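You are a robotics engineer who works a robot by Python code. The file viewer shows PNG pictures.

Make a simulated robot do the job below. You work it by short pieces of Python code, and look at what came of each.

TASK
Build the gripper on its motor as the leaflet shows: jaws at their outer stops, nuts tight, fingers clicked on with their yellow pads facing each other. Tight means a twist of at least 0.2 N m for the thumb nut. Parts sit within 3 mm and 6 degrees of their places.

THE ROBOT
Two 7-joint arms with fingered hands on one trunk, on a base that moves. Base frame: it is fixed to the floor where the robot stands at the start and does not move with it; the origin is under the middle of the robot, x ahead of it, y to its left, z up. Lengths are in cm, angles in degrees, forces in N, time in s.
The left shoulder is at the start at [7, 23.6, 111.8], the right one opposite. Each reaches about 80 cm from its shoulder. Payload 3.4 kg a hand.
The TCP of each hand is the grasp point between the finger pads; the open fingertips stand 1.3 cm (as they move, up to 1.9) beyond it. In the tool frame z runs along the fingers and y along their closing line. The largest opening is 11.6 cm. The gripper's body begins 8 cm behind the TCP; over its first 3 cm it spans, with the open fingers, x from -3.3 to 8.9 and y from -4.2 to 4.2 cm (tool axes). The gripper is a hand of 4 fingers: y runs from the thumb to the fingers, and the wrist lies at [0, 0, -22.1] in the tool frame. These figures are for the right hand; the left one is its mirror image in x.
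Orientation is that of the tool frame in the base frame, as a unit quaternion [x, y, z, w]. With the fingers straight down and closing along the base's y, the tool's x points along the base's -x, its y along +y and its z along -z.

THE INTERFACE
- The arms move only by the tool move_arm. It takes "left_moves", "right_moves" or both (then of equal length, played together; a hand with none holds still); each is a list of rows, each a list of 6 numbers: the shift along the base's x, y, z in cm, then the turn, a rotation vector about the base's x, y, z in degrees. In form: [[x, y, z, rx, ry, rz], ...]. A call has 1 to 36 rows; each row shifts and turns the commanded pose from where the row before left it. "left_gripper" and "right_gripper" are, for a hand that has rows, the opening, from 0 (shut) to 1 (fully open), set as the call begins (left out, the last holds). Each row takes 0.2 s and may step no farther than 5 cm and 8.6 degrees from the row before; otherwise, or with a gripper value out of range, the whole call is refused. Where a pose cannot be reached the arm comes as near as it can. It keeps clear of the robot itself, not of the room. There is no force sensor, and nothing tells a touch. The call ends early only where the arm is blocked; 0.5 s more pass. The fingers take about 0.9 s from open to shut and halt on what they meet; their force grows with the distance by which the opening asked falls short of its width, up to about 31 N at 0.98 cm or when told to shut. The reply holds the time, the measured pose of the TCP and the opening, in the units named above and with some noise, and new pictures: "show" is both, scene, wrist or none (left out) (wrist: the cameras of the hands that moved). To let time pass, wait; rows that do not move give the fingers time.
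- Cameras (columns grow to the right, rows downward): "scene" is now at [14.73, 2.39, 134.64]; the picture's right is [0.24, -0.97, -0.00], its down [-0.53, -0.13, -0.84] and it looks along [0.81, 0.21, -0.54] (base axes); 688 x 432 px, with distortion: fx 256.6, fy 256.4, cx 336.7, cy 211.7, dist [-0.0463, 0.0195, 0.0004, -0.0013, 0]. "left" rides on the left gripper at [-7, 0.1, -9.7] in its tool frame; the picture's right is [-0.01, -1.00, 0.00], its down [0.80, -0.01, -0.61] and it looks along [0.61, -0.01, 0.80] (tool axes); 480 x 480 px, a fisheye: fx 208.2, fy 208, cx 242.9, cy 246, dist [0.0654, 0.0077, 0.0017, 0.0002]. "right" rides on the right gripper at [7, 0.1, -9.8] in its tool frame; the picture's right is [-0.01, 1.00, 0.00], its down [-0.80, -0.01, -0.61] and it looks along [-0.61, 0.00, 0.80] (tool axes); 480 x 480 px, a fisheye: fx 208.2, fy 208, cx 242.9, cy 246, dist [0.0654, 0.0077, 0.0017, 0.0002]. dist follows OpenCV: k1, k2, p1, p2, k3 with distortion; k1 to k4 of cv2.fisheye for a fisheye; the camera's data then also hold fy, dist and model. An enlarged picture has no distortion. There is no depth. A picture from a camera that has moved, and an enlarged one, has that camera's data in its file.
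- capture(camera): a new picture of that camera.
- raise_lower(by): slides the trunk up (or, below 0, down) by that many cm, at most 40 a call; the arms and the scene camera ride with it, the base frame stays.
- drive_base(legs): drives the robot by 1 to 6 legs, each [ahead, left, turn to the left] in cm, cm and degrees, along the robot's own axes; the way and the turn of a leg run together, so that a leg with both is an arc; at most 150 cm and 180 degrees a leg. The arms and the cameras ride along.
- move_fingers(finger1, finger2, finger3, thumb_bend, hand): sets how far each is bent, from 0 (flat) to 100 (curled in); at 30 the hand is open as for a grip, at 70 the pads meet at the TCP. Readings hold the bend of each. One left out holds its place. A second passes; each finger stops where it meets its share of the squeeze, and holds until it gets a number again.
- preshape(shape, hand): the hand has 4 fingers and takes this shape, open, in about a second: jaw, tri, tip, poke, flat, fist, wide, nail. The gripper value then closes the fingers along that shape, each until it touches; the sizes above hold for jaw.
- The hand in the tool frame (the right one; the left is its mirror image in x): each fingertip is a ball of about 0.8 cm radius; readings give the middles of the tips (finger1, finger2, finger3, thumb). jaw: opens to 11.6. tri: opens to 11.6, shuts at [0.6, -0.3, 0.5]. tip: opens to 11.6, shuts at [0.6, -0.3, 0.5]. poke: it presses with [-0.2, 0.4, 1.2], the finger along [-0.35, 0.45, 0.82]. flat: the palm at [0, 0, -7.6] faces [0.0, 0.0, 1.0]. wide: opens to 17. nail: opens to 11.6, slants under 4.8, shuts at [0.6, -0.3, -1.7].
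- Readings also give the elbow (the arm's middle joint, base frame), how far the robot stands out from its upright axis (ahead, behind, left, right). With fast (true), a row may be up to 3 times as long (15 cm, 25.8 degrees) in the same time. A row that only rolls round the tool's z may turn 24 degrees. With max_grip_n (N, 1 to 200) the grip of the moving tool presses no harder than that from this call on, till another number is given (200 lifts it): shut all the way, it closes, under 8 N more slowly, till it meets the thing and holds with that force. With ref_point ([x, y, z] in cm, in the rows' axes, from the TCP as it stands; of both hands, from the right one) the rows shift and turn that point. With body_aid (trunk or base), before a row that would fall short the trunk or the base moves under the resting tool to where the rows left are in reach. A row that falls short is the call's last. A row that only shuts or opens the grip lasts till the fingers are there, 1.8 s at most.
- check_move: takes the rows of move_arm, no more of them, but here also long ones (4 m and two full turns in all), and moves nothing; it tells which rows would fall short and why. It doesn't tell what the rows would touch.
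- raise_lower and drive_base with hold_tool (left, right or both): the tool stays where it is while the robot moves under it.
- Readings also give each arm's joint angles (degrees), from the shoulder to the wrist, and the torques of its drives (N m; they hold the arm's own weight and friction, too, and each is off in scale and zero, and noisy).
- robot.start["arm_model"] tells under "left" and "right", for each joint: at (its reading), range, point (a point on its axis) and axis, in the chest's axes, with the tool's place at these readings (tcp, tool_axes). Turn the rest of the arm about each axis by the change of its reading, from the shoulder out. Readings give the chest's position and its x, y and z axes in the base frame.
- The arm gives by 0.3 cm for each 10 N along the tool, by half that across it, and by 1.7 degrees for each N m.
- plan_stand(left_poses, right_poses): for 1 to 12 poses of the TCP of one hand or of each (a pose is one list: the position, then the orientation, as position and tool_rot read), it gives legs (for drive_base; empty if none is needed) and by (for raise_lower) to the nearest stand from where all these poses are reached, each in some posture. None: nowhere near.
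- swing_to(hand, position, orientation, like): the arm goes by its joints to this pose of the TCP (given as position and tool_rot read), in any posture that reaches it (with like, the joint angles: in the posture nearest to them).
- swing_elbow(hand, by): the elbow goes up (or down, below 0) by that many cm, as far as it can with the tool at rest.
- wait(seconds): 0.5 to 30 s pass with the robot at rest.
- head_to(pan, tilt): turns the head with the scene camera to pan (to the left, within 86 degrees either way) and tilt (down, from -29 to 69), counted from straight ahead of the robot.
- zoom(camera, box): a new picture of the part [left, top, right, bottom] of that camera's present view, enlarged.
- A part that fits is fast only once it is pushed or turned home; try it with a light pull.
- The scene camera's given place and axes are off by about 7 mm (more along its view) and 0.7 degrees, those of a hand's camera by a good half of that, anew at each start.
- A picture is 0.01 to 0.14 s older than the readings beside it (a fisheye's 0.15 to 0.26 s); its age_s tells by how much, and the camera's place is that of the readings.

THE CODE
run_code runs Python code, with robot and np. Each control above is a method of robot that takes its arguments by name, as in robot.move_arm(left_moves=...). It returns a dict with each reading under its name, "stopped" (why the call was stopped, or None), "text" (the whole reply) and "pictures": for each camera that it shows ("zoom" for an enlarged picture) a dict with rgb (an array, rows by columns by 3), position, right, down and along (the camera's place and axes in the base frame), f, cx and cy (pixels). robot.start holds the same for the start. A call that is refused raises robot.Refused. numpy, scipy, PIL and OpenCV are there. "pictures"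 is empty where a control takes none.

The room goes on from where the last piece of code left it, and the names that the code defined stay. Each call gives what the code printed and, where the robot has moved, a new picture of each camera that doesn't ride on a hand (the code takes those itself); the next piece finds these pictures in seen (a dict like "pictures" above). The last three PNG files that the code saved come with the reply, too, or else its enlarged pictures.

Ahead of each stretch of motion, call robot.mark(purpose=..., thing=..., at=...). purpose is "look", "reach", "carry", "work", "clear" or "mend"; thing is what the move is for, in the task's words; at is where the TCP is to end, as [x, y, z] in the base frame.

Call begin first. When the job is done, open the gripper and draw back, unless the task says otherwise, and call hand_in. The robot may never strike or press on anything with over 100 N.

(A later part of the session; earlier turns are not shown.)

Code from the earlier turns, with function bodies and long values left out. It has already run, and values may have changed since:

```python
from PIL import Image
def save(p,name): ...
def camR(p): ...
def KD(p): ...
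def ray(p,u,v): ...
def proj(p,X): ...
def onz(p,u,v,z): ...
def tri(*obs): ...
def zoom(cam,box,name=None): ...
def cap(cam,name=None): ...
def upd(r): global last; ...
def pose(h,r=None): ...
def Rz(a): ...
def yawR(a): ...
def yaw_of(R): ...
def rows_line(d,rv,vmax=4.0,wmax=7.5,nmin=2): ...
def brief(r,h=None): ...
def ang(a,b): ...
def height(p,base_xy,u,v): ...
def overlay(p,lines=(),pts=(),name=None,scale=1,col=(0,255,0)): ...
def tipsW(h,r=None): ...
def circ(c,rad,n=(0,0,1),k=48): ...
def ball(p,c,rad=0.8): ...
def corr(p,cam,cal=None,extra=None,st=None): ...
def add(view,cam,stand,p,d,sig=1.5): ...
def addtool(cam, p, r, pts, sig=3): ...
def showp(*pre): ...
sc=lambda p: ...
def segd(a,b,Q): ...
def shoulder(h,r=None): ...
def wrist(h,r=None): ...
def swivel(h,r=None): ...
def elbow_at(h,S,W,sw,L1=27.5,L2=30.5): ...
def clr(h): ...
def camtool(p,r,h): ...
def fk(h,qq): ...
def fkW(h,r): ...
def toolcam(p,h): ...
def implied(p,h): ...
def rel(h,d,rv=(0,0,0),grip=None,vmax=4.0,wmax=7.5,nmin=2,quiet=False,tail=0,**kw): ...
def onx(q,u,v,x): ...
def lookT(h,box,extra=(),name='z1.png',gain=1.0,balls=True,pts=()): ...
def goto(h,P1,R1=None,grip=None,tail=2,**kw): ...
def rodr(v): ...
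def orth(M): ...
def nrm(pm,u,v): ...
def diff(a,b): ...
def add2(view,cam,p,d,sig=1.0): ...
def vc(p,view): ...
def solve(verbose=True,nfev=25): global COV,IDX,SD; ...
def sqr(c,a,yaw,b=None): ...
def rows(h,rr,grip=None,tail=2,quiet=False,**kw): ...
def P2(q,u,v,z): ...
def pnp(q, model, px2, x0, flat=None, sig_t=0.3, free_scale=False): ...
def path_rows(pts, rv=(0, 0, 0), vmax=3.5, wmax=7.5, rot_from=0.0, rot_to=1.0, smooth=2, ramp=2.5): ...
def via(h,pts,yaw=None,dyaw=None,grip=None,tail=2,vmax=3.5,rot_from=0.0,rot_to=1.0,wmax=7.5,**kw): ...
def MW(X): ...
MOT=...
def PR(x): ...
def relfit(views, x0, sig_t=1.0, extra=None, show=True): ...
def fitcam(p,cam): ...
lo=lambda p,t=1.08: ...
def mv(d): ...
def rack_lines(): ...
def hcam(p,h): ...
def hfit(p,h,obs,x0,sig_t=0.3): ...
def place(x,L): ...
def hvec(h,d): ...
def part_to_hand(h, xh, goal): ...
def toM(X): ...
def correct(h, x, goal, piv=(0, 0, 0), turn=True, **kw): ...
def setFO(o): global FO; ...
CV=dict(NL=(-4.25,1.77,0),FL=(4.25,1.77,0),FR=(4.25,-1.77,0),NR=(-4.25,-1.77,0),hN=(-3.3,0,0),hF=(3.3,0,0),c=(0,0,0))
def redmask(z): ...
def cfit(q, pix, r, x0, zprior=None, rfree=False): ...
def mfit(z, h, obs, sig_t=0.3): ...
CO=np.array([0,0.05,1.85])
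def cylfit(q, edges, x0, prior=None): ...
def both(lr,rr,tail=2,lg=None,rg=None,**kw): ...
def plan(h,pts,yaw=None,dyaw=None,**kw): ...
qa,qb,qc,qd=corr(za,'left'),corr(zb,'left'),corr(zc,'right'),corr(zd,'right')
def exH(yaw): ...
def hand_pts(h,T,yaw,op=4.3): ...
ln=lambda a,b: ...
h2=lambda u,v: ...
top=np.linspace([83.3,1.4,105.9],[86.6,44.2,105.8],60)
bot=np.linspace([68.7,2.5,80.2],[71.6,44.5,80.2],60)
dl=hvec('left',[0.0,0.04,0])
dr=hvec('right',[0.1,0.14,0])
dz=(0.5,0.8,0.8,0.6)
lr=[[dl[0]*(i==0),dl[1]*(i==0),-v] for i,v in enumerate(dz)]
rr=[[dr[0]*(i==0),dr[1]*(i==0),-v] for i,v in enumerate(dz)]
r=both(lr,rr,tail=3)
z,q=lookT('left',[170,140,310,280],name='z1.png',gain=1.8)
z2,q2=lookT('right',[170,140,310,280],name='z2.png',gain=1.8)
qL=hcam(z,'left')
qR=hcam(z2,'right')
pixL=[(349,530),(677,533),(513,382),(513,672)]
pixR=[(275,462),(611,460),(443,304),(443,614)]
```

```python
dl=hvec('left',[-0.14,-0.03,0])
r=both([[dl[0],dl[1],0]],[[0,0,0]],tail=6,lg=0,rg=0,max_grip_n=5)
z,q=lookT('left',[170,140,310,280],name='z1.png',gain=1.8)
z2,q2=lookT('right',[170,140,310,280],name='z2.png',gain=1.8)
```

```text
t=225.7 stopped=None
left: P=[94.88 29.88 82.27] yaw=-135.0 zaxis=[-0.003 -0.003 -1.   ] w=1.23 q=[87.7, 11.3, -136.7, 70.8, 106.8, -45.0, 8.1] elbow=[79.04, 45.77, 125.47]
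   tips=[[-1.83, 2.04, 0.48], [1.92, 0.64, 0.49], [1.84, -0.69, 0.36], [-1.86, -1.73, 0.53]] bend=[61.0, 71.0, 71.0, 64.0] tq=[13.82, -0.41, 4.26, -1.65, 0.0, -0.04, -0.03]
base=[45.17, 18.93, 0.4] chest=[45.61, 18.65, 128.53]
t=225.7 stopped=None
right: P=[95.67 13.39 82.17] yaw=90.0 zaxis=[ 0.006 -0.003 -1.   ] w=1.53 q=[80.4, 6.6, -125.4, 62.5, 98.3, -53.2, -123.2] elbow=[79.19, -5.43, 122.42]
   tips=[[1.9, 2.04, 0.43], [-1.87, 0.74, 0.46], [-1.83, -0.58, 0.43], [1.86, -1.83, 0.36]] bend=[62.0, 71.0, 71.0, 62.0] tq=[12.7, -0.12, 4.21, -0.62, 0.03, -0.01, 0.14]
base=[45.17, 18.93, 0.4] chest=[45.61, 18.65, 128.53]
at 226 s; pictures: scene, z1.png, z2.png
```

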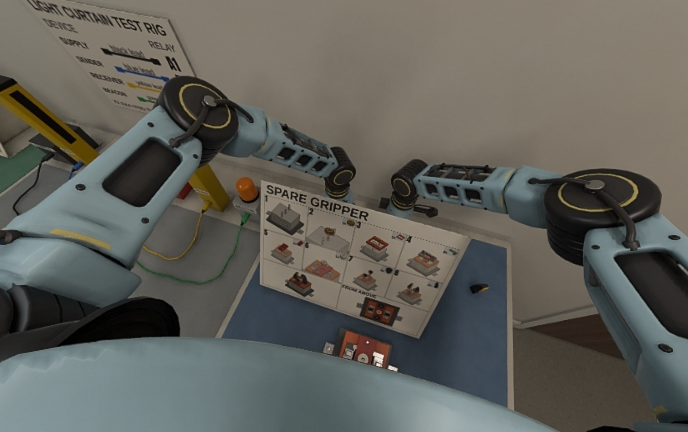

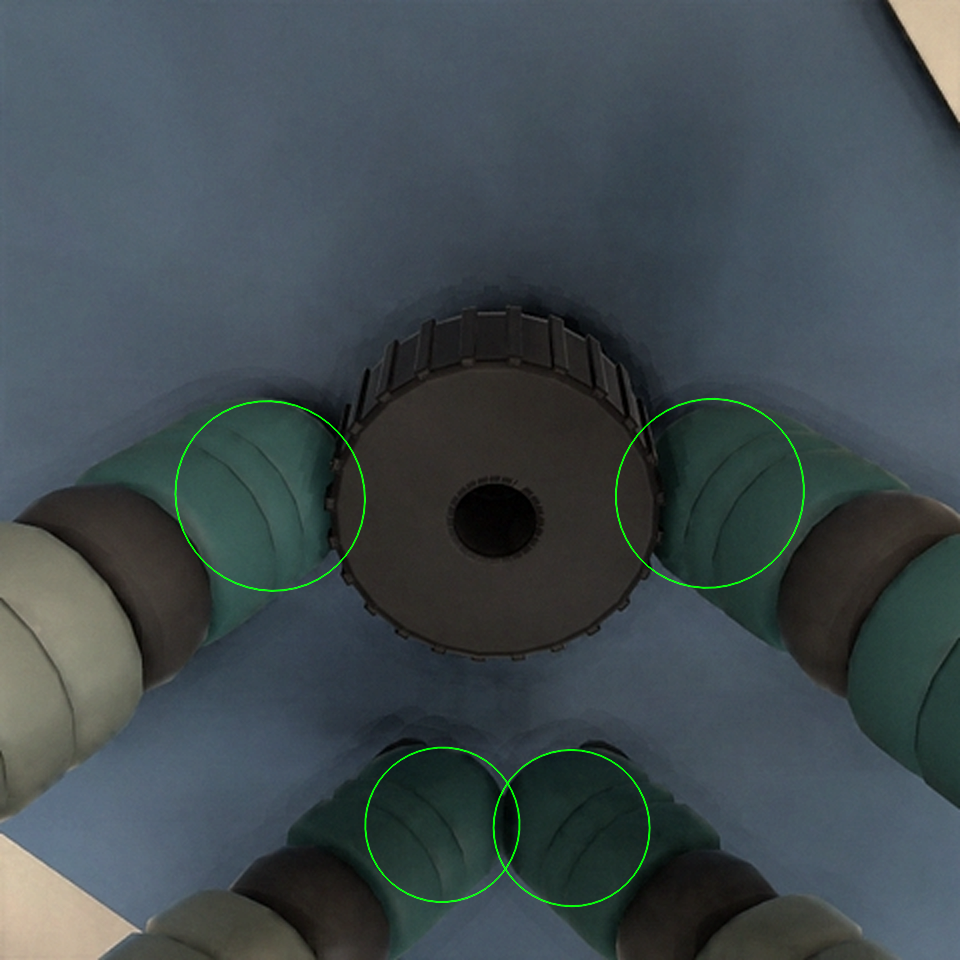

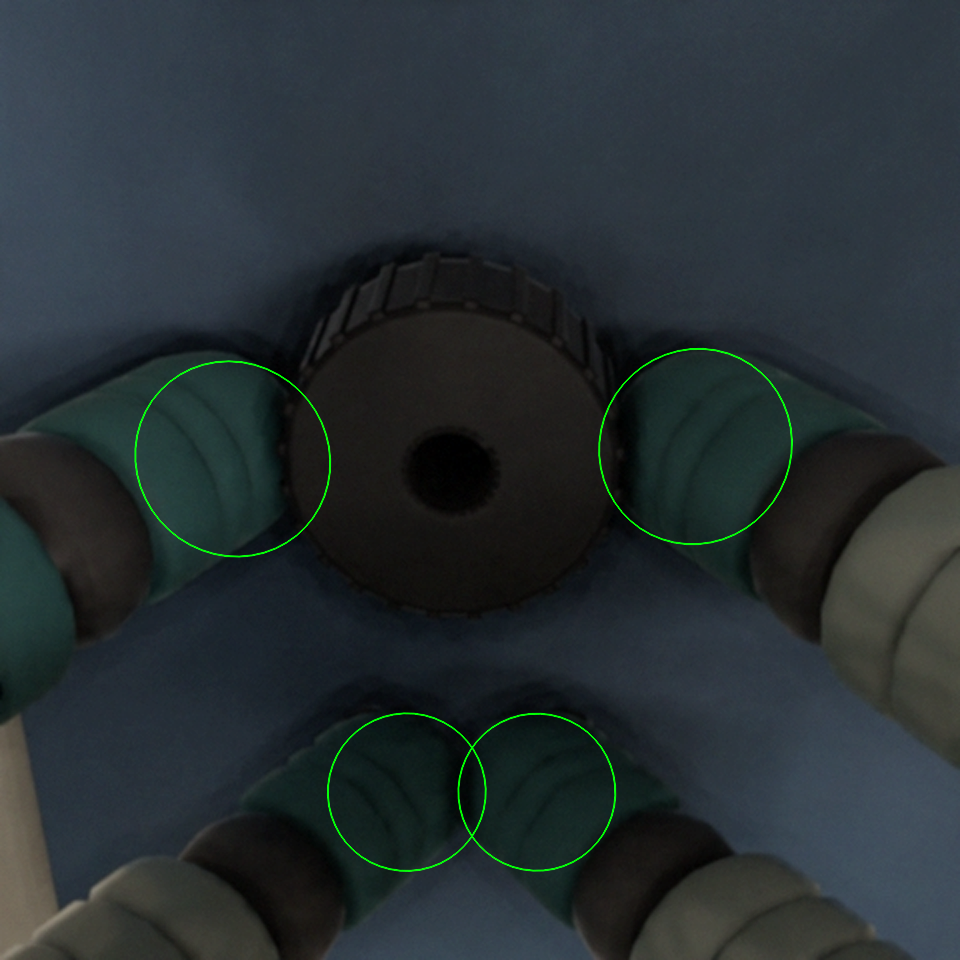

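```python
robot.mark(purpose='carry',thing='thumb nuts',at=[95.7,13.4,112.5])
up=[[0,0,0],[0,0,0.4],[0,0,0.8],[0,0,1.0],[0,0,0.8]]
r=both(up,up,tail=2,max_grip_n=8)
print([ (h,clr(h),round(swivel(h))) for h in ('left','right')])
z,q=lookT('left',[170,140,310,280],name='z1.png',gain=1.8,balls=False)
z2,q2=lookT('right',[170,140,310,280],name='z2.png',gain=1.8,balls=False)
```

```text
t=227.4 stopped=None
left: P=[94.94 30.02 85.39] yaw=-135.0 zaxis=[-0.003 -0.003 -1.   ] w=1.23 q=[89.4, 16.7, -129.9, 76.5, 100.5, -50.9, 10.9] elbow=[78.78, 48.03, 126.5]
   tips=[[-1.9, 2.06, 0.46], [1.91, 0.62, 0.44], [1.87, -0.6, 0.4], [-1.79, -1.7, 0.54]] bend=[62.0, 71.0, 71.0, 64.0] tq=[14.89, 0.27, 5.16, -0.87, 0.1, -0.11, -0.09]
base=[45.17, 18.93, 0.4] chest=[45.62, 18.68, 128.38]
t=227.4 stopped=None
right: P=[95.71 13.37 85.21] yaw=90.0 zaxis=[ 0.006 -0.003 -1.   ] w=1.52 q=[84.8, 9.1, -124.1, 68.3, 98.3, -55.5, -121.2] elbow=[79.86, -6.63, 124.38]
   tips=[[1.9, 2.04, 0.43], [-1.9, 0.63, 0.51], [-1.83, -0.58, 0.43], [1.96, -1.68, 0.37]] bend=[62.0, 71.0, 71.0, 63.0] tq=[12.09, -0.25, 4.63, -0.57, 0.11, -0.06, 0.09]
base=[45.17, 18.93, 0.4] chest=[45.62, 18.68, 128.38]
[('left', np.float64(8.1), 34), ('right', np.float64(9.6), 28)]
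at 227 s; pictures: scene, z1.png, z2.png
```

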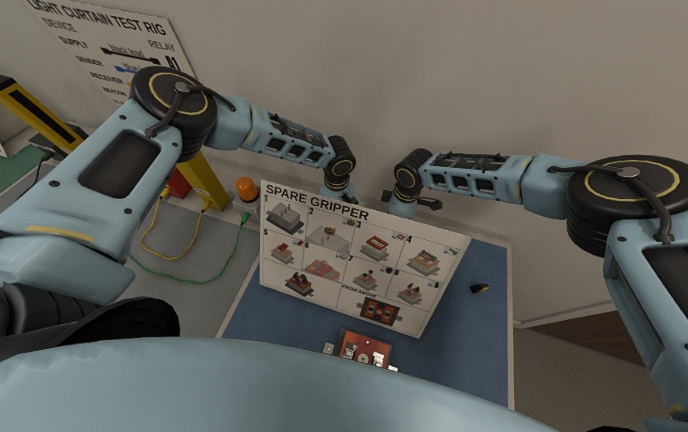

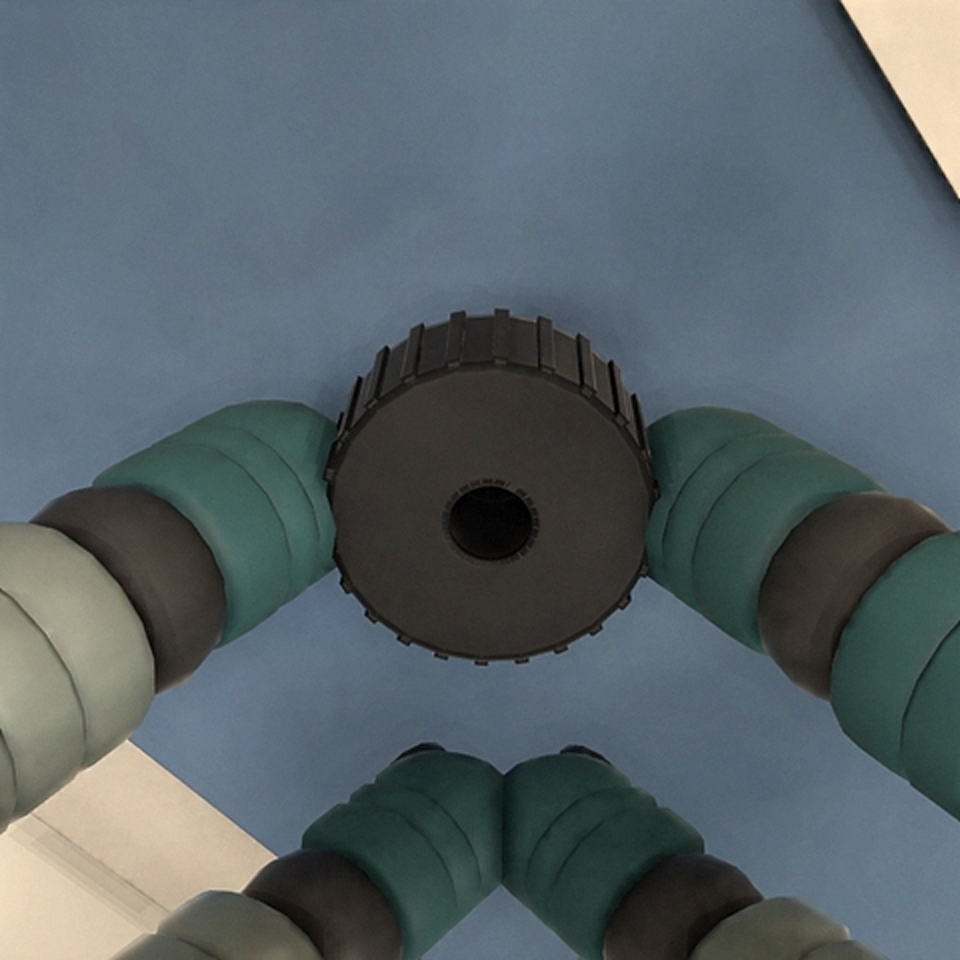

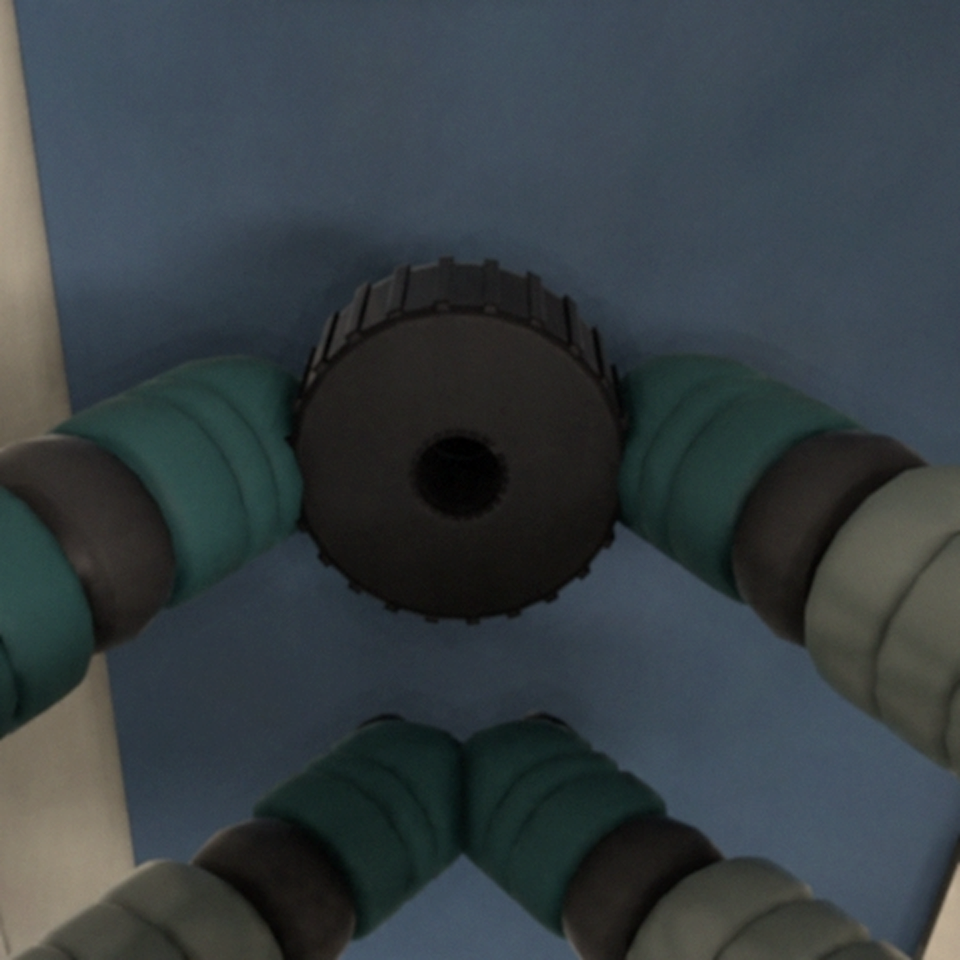

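```python
PL,_=pose('left'); PRt,_=pose('right')
lr=plan('left',[[PL[0]+0.3,PL[1],95],[PL[0],PL[1]+1,112.5]],vmax=3.0,ramp=3); rr=plan('right',[[PRt[0]-0.2,PRt[1],95],[PRt[0]-1,PRt[1]-1,112.5]],vmax=3.0,ramp=3)
r=both(lr,rr,tail=1)
print([ (h,clr(h),round(swivel(h))) for h in ('left','right')])
def pq(P,yaw): return [float(v) for v in P]+[float(v) for v in yawR(yaw).as_quat()]
FA=np.array([83.16,-10.54,83.6]); FB=np.array([49.6,38,83.6])
for nm,rp in (('A outward',[pq(FA+1.9*exH(27.2),27.2)]),('A inward',[pq(FA+1.9*exH(-152.8),-152.8)])):
    for lp in ([pq(FB-1.9*exH(-123),-123),pq([60.4,20.6,90.5],-94.5)],):
        o=robot.plan_stand(left_poses=lp,right_poses=rp+[pq([59.6,10.6,90.5],-94.5)]); print(nm,o['text'][:300])
z,q=lookT('left',[170,140,310,280],name='z1.png',gain=1.3,balls=False)
z2,q2=lookT('right',[170,140,310,280],name='z2.png',gain=1.3,balls=False)
```

```text
t=230.7 stopped=None
left: P=[ 94.84  30.91 112.31] yaw=-135.0 zaxis=[-0.001 -0.003 -1.   ] w=1.22 q=[115.7, 30.2, -112.7, 91.5, 112.1, -80.9, 9.6] elbow=[74.96, 54.11, 138.32]
   tips=[[-1.9, 2.06, 0.46], [1.91, 0.62, 0.44], [1.87, -0.6, 0.4], [-1.79, -1.7, 0.54]] bend=[62.0, 71.0, 71.0, 64.0] tq=[13.49, -0.13, 6.41, -2.29, 0.07, -0.07, -0.08]
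base=[45.17, 18.93, 0.4] chest=[45.65, 18.69, 128.45]
t=230.7 stopped=None
right: P=[ 94.55  12.5  112.74] yaw=90.0 zaxis=[ 0.006 -0.003 -1.   ] w=1.52 q=[115.4, 21.6, -111.3, 87.8, 113.8, -80.3, -119.7] elbow=[76.74, -12.45, 139.08]
   tips=[[1.93, 1.92, 0.38], [-1.9, 0.63, 0.51], [-1.83, -0.58, 0.43], [1.91, -1.8, 0.41]] bend=[63.0, 71.0, 71.0, 63.0] tq=[11.66, 1.37, 5.62, -1.64, -0.01, 0.02, 0.14]
base=[45.17, 18.93, 0.4] chest=[45.65, 18.69, 128.45]
[('left', np.float64(29.8), 23), ('right', np.float64(30.6), 26)]
A outward legs: []
by: 10.0
A inward legs: []
by: 10.0
at 231 s; pictures: scene, z1.png, z2.png
```

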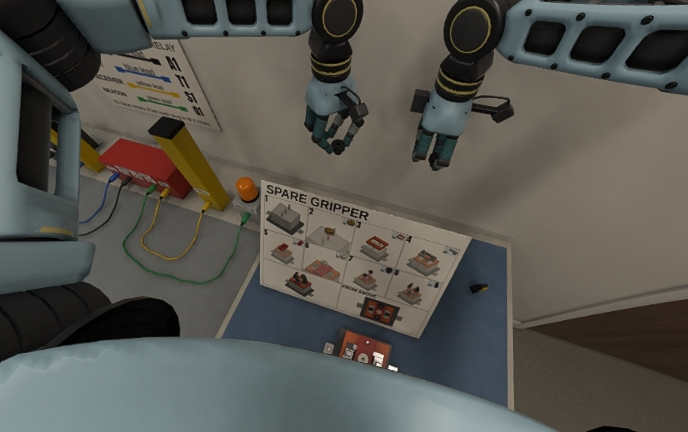

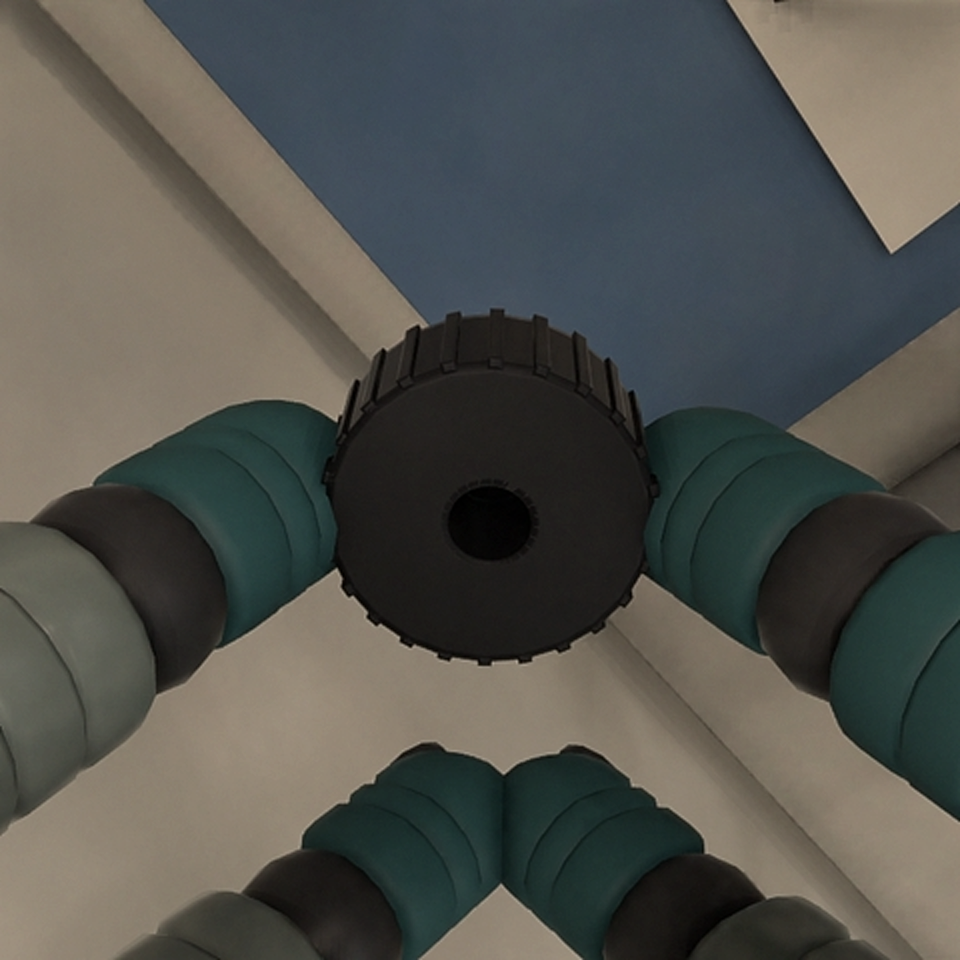

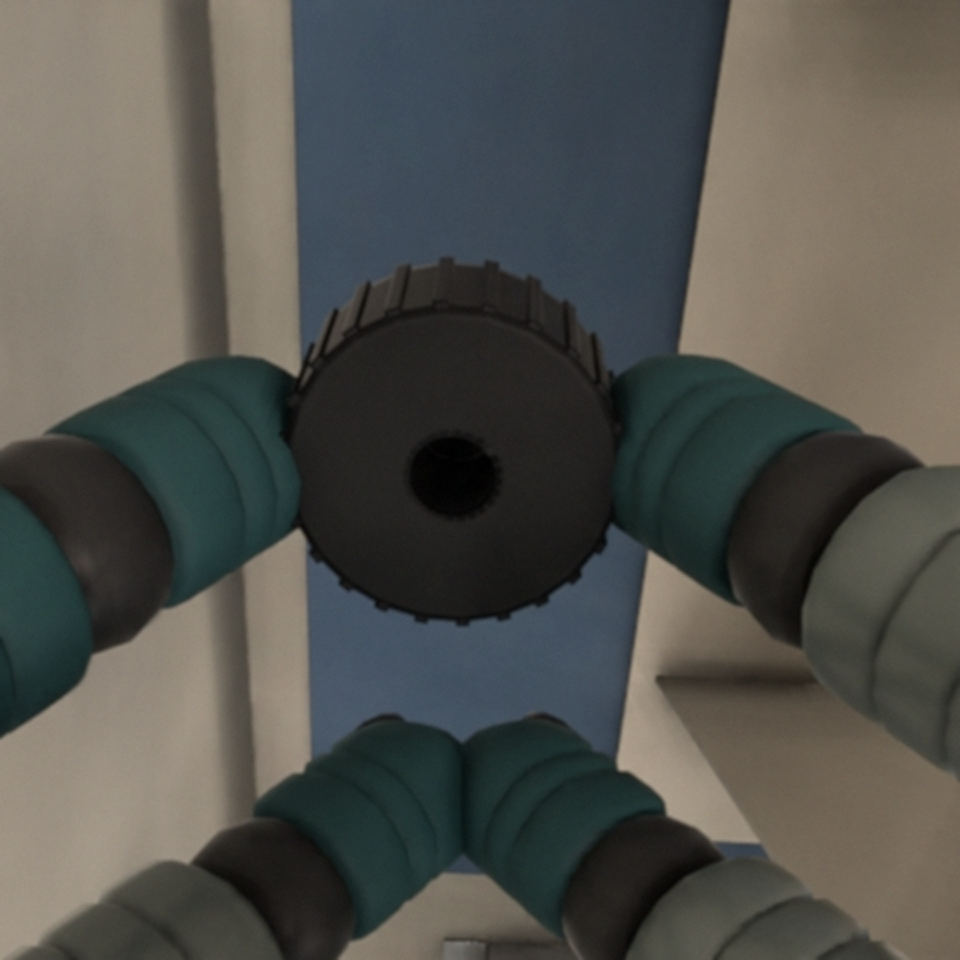

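```python
robot.mark(purpose='carry',thing='thumb nuts',at=[62.0,16.5,93.0])
r=upd(robot.drive_base(legs=[[-19.3,0,0]])); brief(r,'left'); brief(r,'right')
s=cap('scene'); qs=corr(s,'scene'); c0=proj(qs,[MW(np.array([0,0,1.5]))])[0]; print(c0)
SB=[int(c0[0])-36,int(c0[1])-24,int(c0[0])+36,int(c0[1])+24]
zs=zoom('scene',SB); overlay(corr(zs,'scene'),[[MW(np.array(MOT[k])) for k in ('fNL','fFL','fFR','fNR','fNL')]],pts=[MW(MOT[k]) for k in ('studN','studF')],name='z2.png',scale=2)
```

```text
t=232.8 stopped=None
left: P=[ 74.69  30.82 112.25] yaw=-135.0 zaxis=[-0.001 -0.003 -1.   ] w=1.22 q=[115.6, 30.2, -112.7, 91.5, 112.1, -80.8, 9.7] elbow=[55.13, 53.68, 138.49]
   tips=[[-1.9, 2.06, 0.46], [1.91, 0.62, 0.44], [1.87, -0.6, 0.4], [-1.79, -1.7, 0.54]] bend=[62.0, 71.0, 71.0, 64.0] tq=[12.77, -0.49, 6.52, -2.1, 0.07, -0.07, -0.06]
base=[24.93, 18.36, 0.5] chest=[25.44, 18.56, 128.47]
t=232.8 stopped=None
right: P=[ 74.32  12.48 112.88] yaw=90.0 zaxis=[ 0.01  -0.001 -1.   ] w=1.52 q=[115.5, 21.6, -111.3, 87.9, 113.8, -80.2, -119.7] elbow=[56.49, -12.32, 139.16]
   tips=[[1.93, 1.92, 0.38], [-1.9, 0.63, 0.51], [-1.83, -0.58, 0.43], [1.91, -1.8, 0.41]] bend=[63.0, 71.0, 71.0, 63.0] tq=[11.34, 0.5, 5.06, -1.94, 0.07, -0.07, 0.12]
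base=[24.93, 18.36, 0.5] chest=[25.44, 18.56, 128.47]
[378.273 268.382]
at 233 s; pictures: scene, z2.png
```

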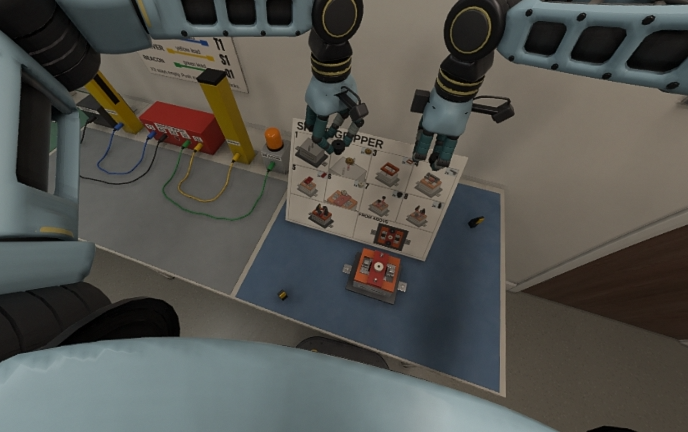

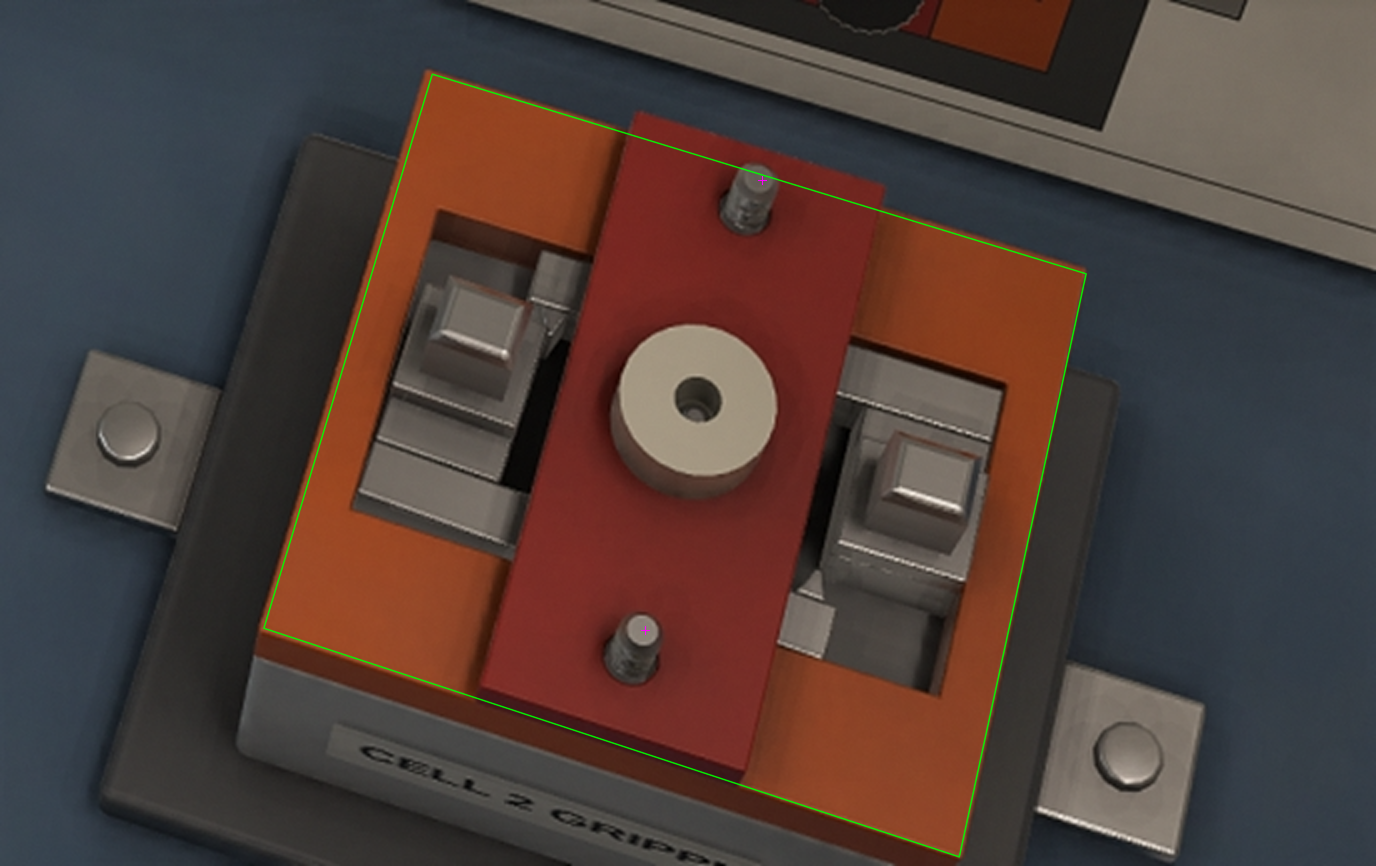

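```python
BOARD=np.vstack([top*t+bot*(1-t) for t in np.linspace(0,1,40)])-[0.4,0,0]
z2,q2=lookT('right',[170,140,310,280],name='z2.png',gain=1.3,balls=False)
NR_=1.366
xn,res=cylfit(hcam(z2,'right'),[(NR_,0,[(453,306),(455,621),(291,445),(618,445),(335,352),(570,350),(340,577),(572,577)])],[-1.9,0,0,0,0],prior=lambda x:[x[3]/1,x[4]/1]); print(xn,res,P2(hcam(z2,'right'),455,477,xn[2]))
YR0=128.0
SF=MW(np.array([3.3,0,0])); SN=MW(np.array([-3.3,0,0]))
T=SF-xn[0]*exH(YR0)-xn[1]*exH(YR0+90); T[2]=86.05+5.9-xn[2]; print(T)
robot.mark(purpose='carry',thing='thumb nut',at=[float(v) for v in T])
rr=plan('right',[[64,14,107],[T[0],T[1],100],T],yaw=YR0,vmax=2.2,ramp=3,rot_to=0.8)
lr=plan('left',[[64,36,108],[63.2,35,100],[63.2,33,93.3]],dyaw=145,vmax=2.2,ramp=3,rot_from=0.05)
n=max(len(lr),len(rr)); print(len(lr),len(rr)); pad=lambda a:a+[[0]*6]*(n-len(a))
ck=robot.check_move(left_moves=pad(lr),right_moves=pad(rr))['text']; print(ck[:400])
```

```text
[-1.83   0.038 -0.104 -1.013 -3.879] [-0.  -0.2 -2.2 -2.2  1.   1.7  1.2  0.7 -1.  -3.9] [-1.809  0.035 -0.104]
[62.193 16.827 92.054]
23 15
every row is in reach
left fingertips at the last pose, as now bent (base frame): [[64.9, 35.2, 92.8], [61.4, 33.2, 92.9], [61.6, 32.0, 92.9], [65.4, 31.5, 92.8]]
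right fingertips at the last pose, as now bent (base frame): [[62.0, 14.1, 91.5], [60.7, 17.9, 91.5], [61.7, 18.6, 91.5], [65.0, 16.3, 91.5]]
at 233 s; pictures: scene, z2.png
```

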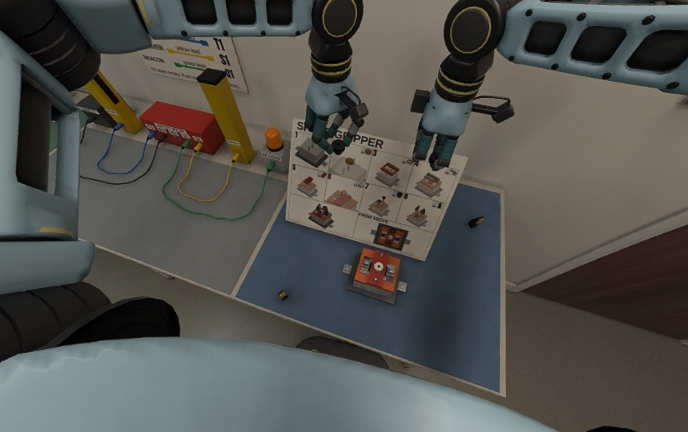

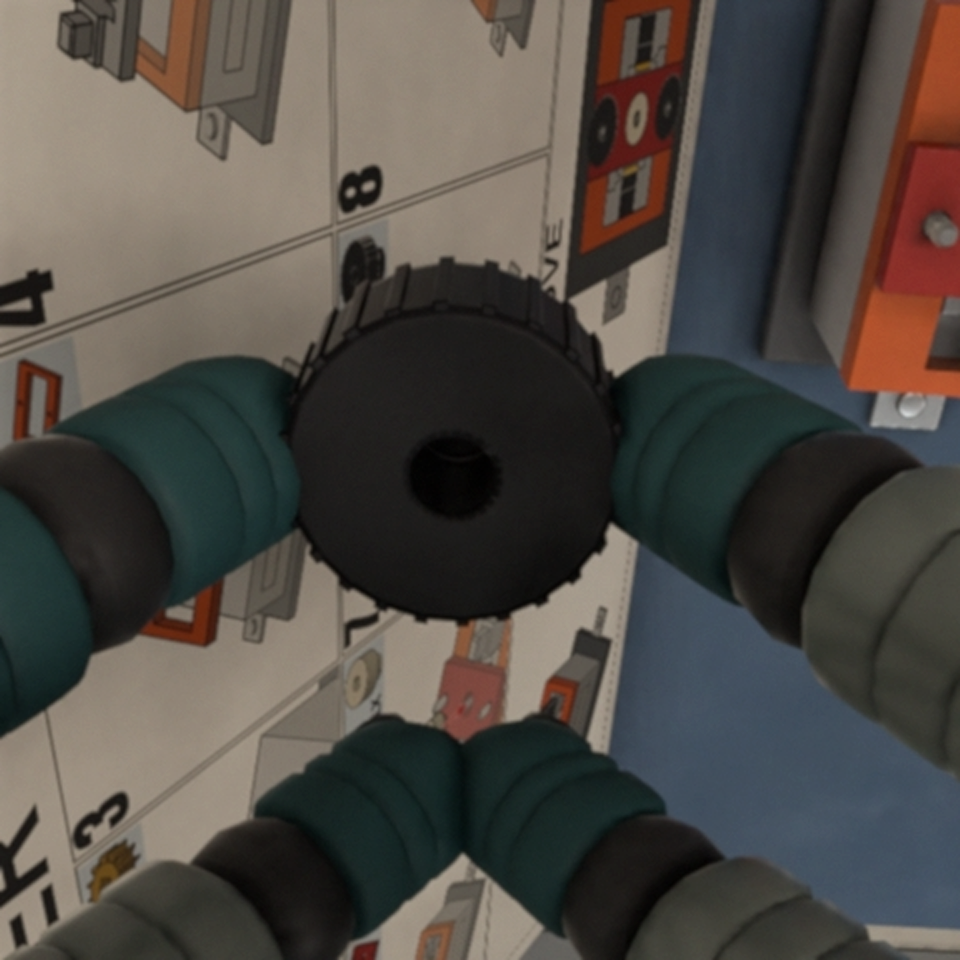

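```python
r=both(lr,rr,tail=3)
z2,q2=lookT('right',[140,100,340,300],name='z2.png',gain=1.3,balls=False)
pl=cap('left'); ql=corr(pl,'left'); c0=proj(ql,[MW(np.array([3.3,0,3.5]))])[0]; print(c0)
overlay(ql,pts=[MW(MOT['studF'])],name='z0.png',scale=2)
LB=[int(np.clip(c0[0]-35,0,410)),int(c0[1])-35]; LB+=[LB[0]+70,LB[1]+70]
zl=zoom('left',LB); im=overlay(corr(zl,'left'),pts=[MW(MOT['studF'])],scale=2); Image.fromarray(np.clip(im*1.5,0,255).astype(np.uint8)).save('z1.png')
```

```text
t=238.8 stopped=None
left: P=[63.49 32.83 93.28] yaw=9.9 zaxis=[ 0.    -0.002 -1.   ] w=1.23 q=[72.7, 46.9, -95.4, 117.6, 70.7, -79.7, 172.5] elbow=[51.64, 60.12, 122.08]
   tips=[[-1.9, 2.06, 0.46], [1.91, 0.62, 0.44], [1.87, -0.6, 0.4], [-1.79, -1.7, 0.54]] bend=[62.0, 71.0, 71.0, 64.0] tq=[10.34, 0.27, 6.28, 1.81, -0.09, -0.02, 0.01]
base=[24.93, 18.36, 0.5] chest=[25.6, 18.54, 128.28]
t=238.8 stopped=None
right: P=[62.21 16.73 91.85] yaw=128.0 zaxis=[ 0.001  0.002 -1.   ] w=1.52 q=[97.7, 13.9, -123.2, 106.3, 88.2, -57.7, -126.7] elbow=[59.71, -9.16, 130.47]
   tips=[[1.93, 1.92, 0.38], [-1.9, 0.63, 0.51], [-1.83, -0.58, 0.43], [1.91, -1.8, 0.41]] bend=[63.0, 71.0, 71.0, 63.0] tq=[10.26, 1.07, 5.03, 0.11, -0.07, 0.06, 0.18]
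base=[24.93, 18.36, 0.5] chest=[25.6, 18.54, 128.28]
[415.657 247.273]
at 239 s; pictures: scene, z2.png, z0.png, z1.png
```

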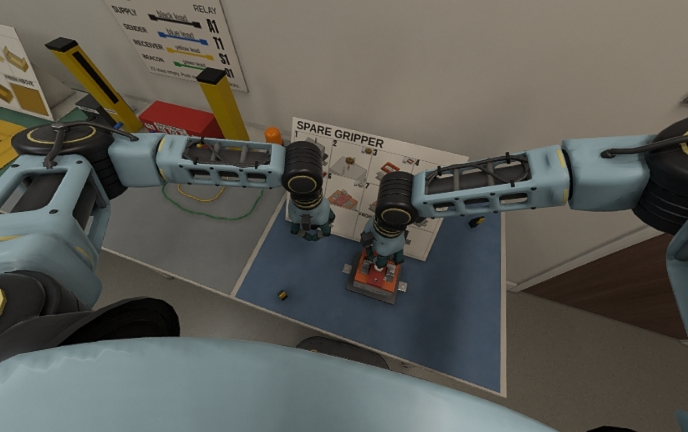

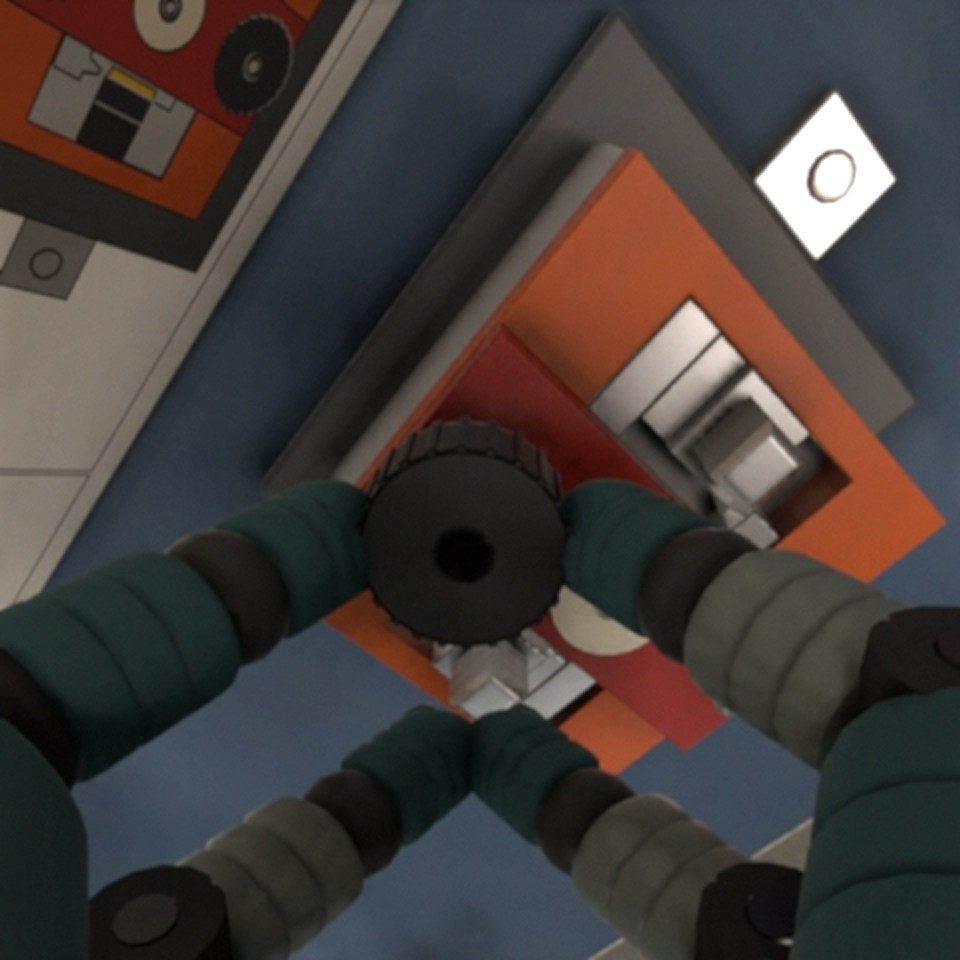

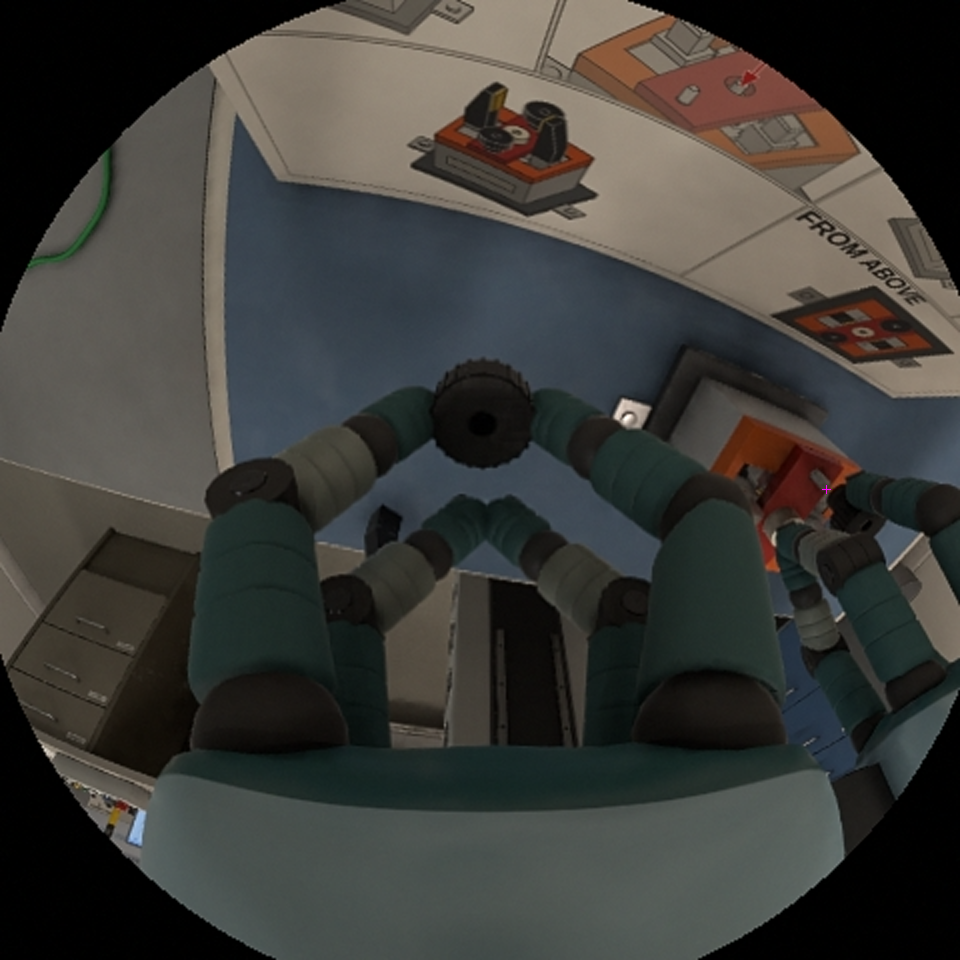

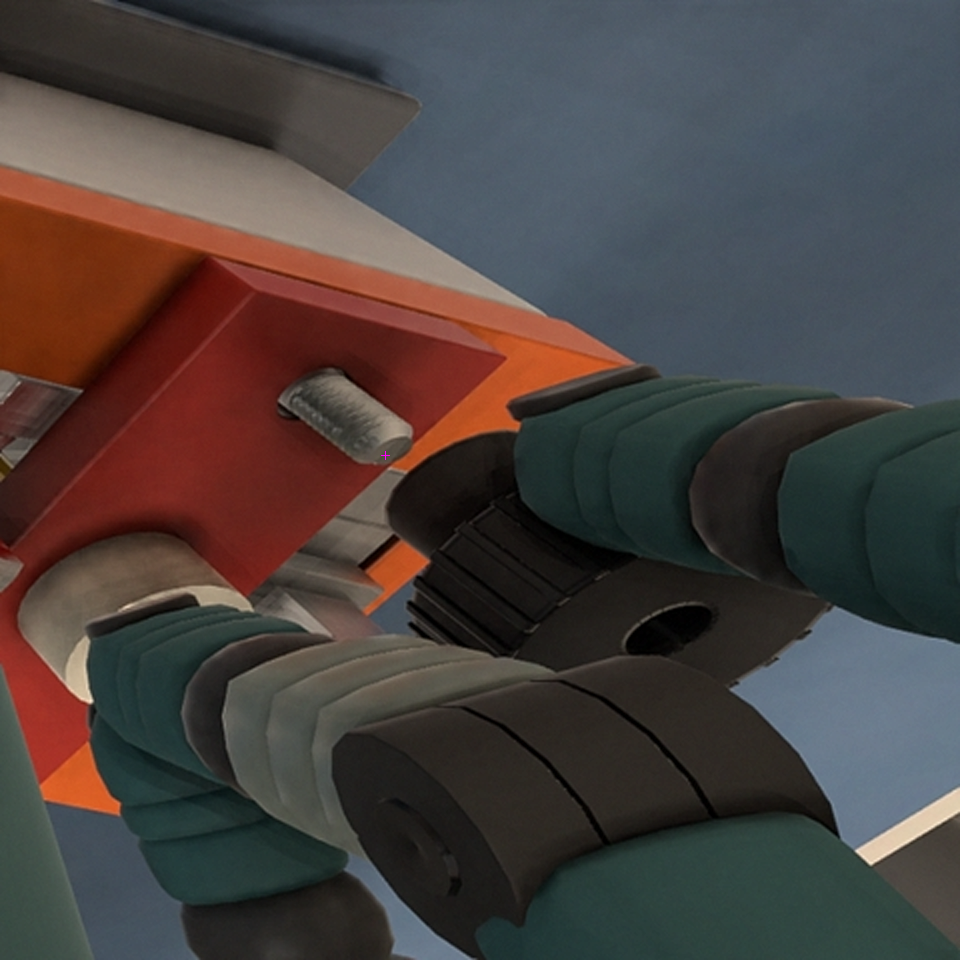

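```python
MOT['cFLb']=tuple(np.array(CV['FLb'])+CO); MOT['cFRb']=tuple(np.array(CV['FRb'])+CO)
moR=[('fFR',(640,152),1),('fNR',(946,521),1),('wFR',(690,297),1),('wNR',(852,481),1),('cFR',(500,326),1.5),('cNL',(687,752),1.5),('wNL',(598,688),1.5)]
moL=[('cFL',(252,291),2),('cFR',(506,357),2),('cFLb',(212,255),2),('studF',(397,447),2),('fFR',(636,364),3)]
x=relfit([(z2,'right',moR,[((0,0,0),(464,555))]),(zl,'left',moL,[((0,0,0),(668,629),2)])],[3.3,0,5.8,0,0,0])
qf=fitcam(zl,'left'); C=MW(x[:3])
im=overlay(qf,[circ(C,NR_),circ(C-[0,0,1.05],NR_),circ(C-[0,0,2.1],0.9),circ(C-[0,0,2.3],0.9),circ(MW(np.array([3.3,0,3.02])),0.21),circ(MW(np.array([3.3,0,1.85])),0.3)],scale=2); Image.fromarray(np.clip(im*1.8,0,255).astype(np.uint8)).save('z1.png')
qg=fitcam(z2,'right'); im=overlay(qg,[circ(C,NR_),circ(C-[0,0,1.05],NR_+0.04)],scale=2); Image.fromarray(np.clip(im*1.5,0,255).astype(np.uint8)).save('z2.png')
```

```text
right res(2x px) [[1, 1], [-1, 0], [1, -3], [1, -1], [3, 5], [-3, -5], [-53, 50], [0, 0]]
left res(2x px) [[3, -2], [-2, -1], [-5, 0], [-1, 2], [7, 10], [1, -1]]
part [ 3.449 -0.086  6.056 -0.     0.     0.   ] +- [ 0.029  0.039  0.045  1.     1.    10.   ]
cams [ 0.086  0.181  0.1    0.    -0.16   0.033 -0.173  0.037 -0.031 -0.053  0.018  0.055]
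at 239 s; pictures: z1.png, z2.png
```

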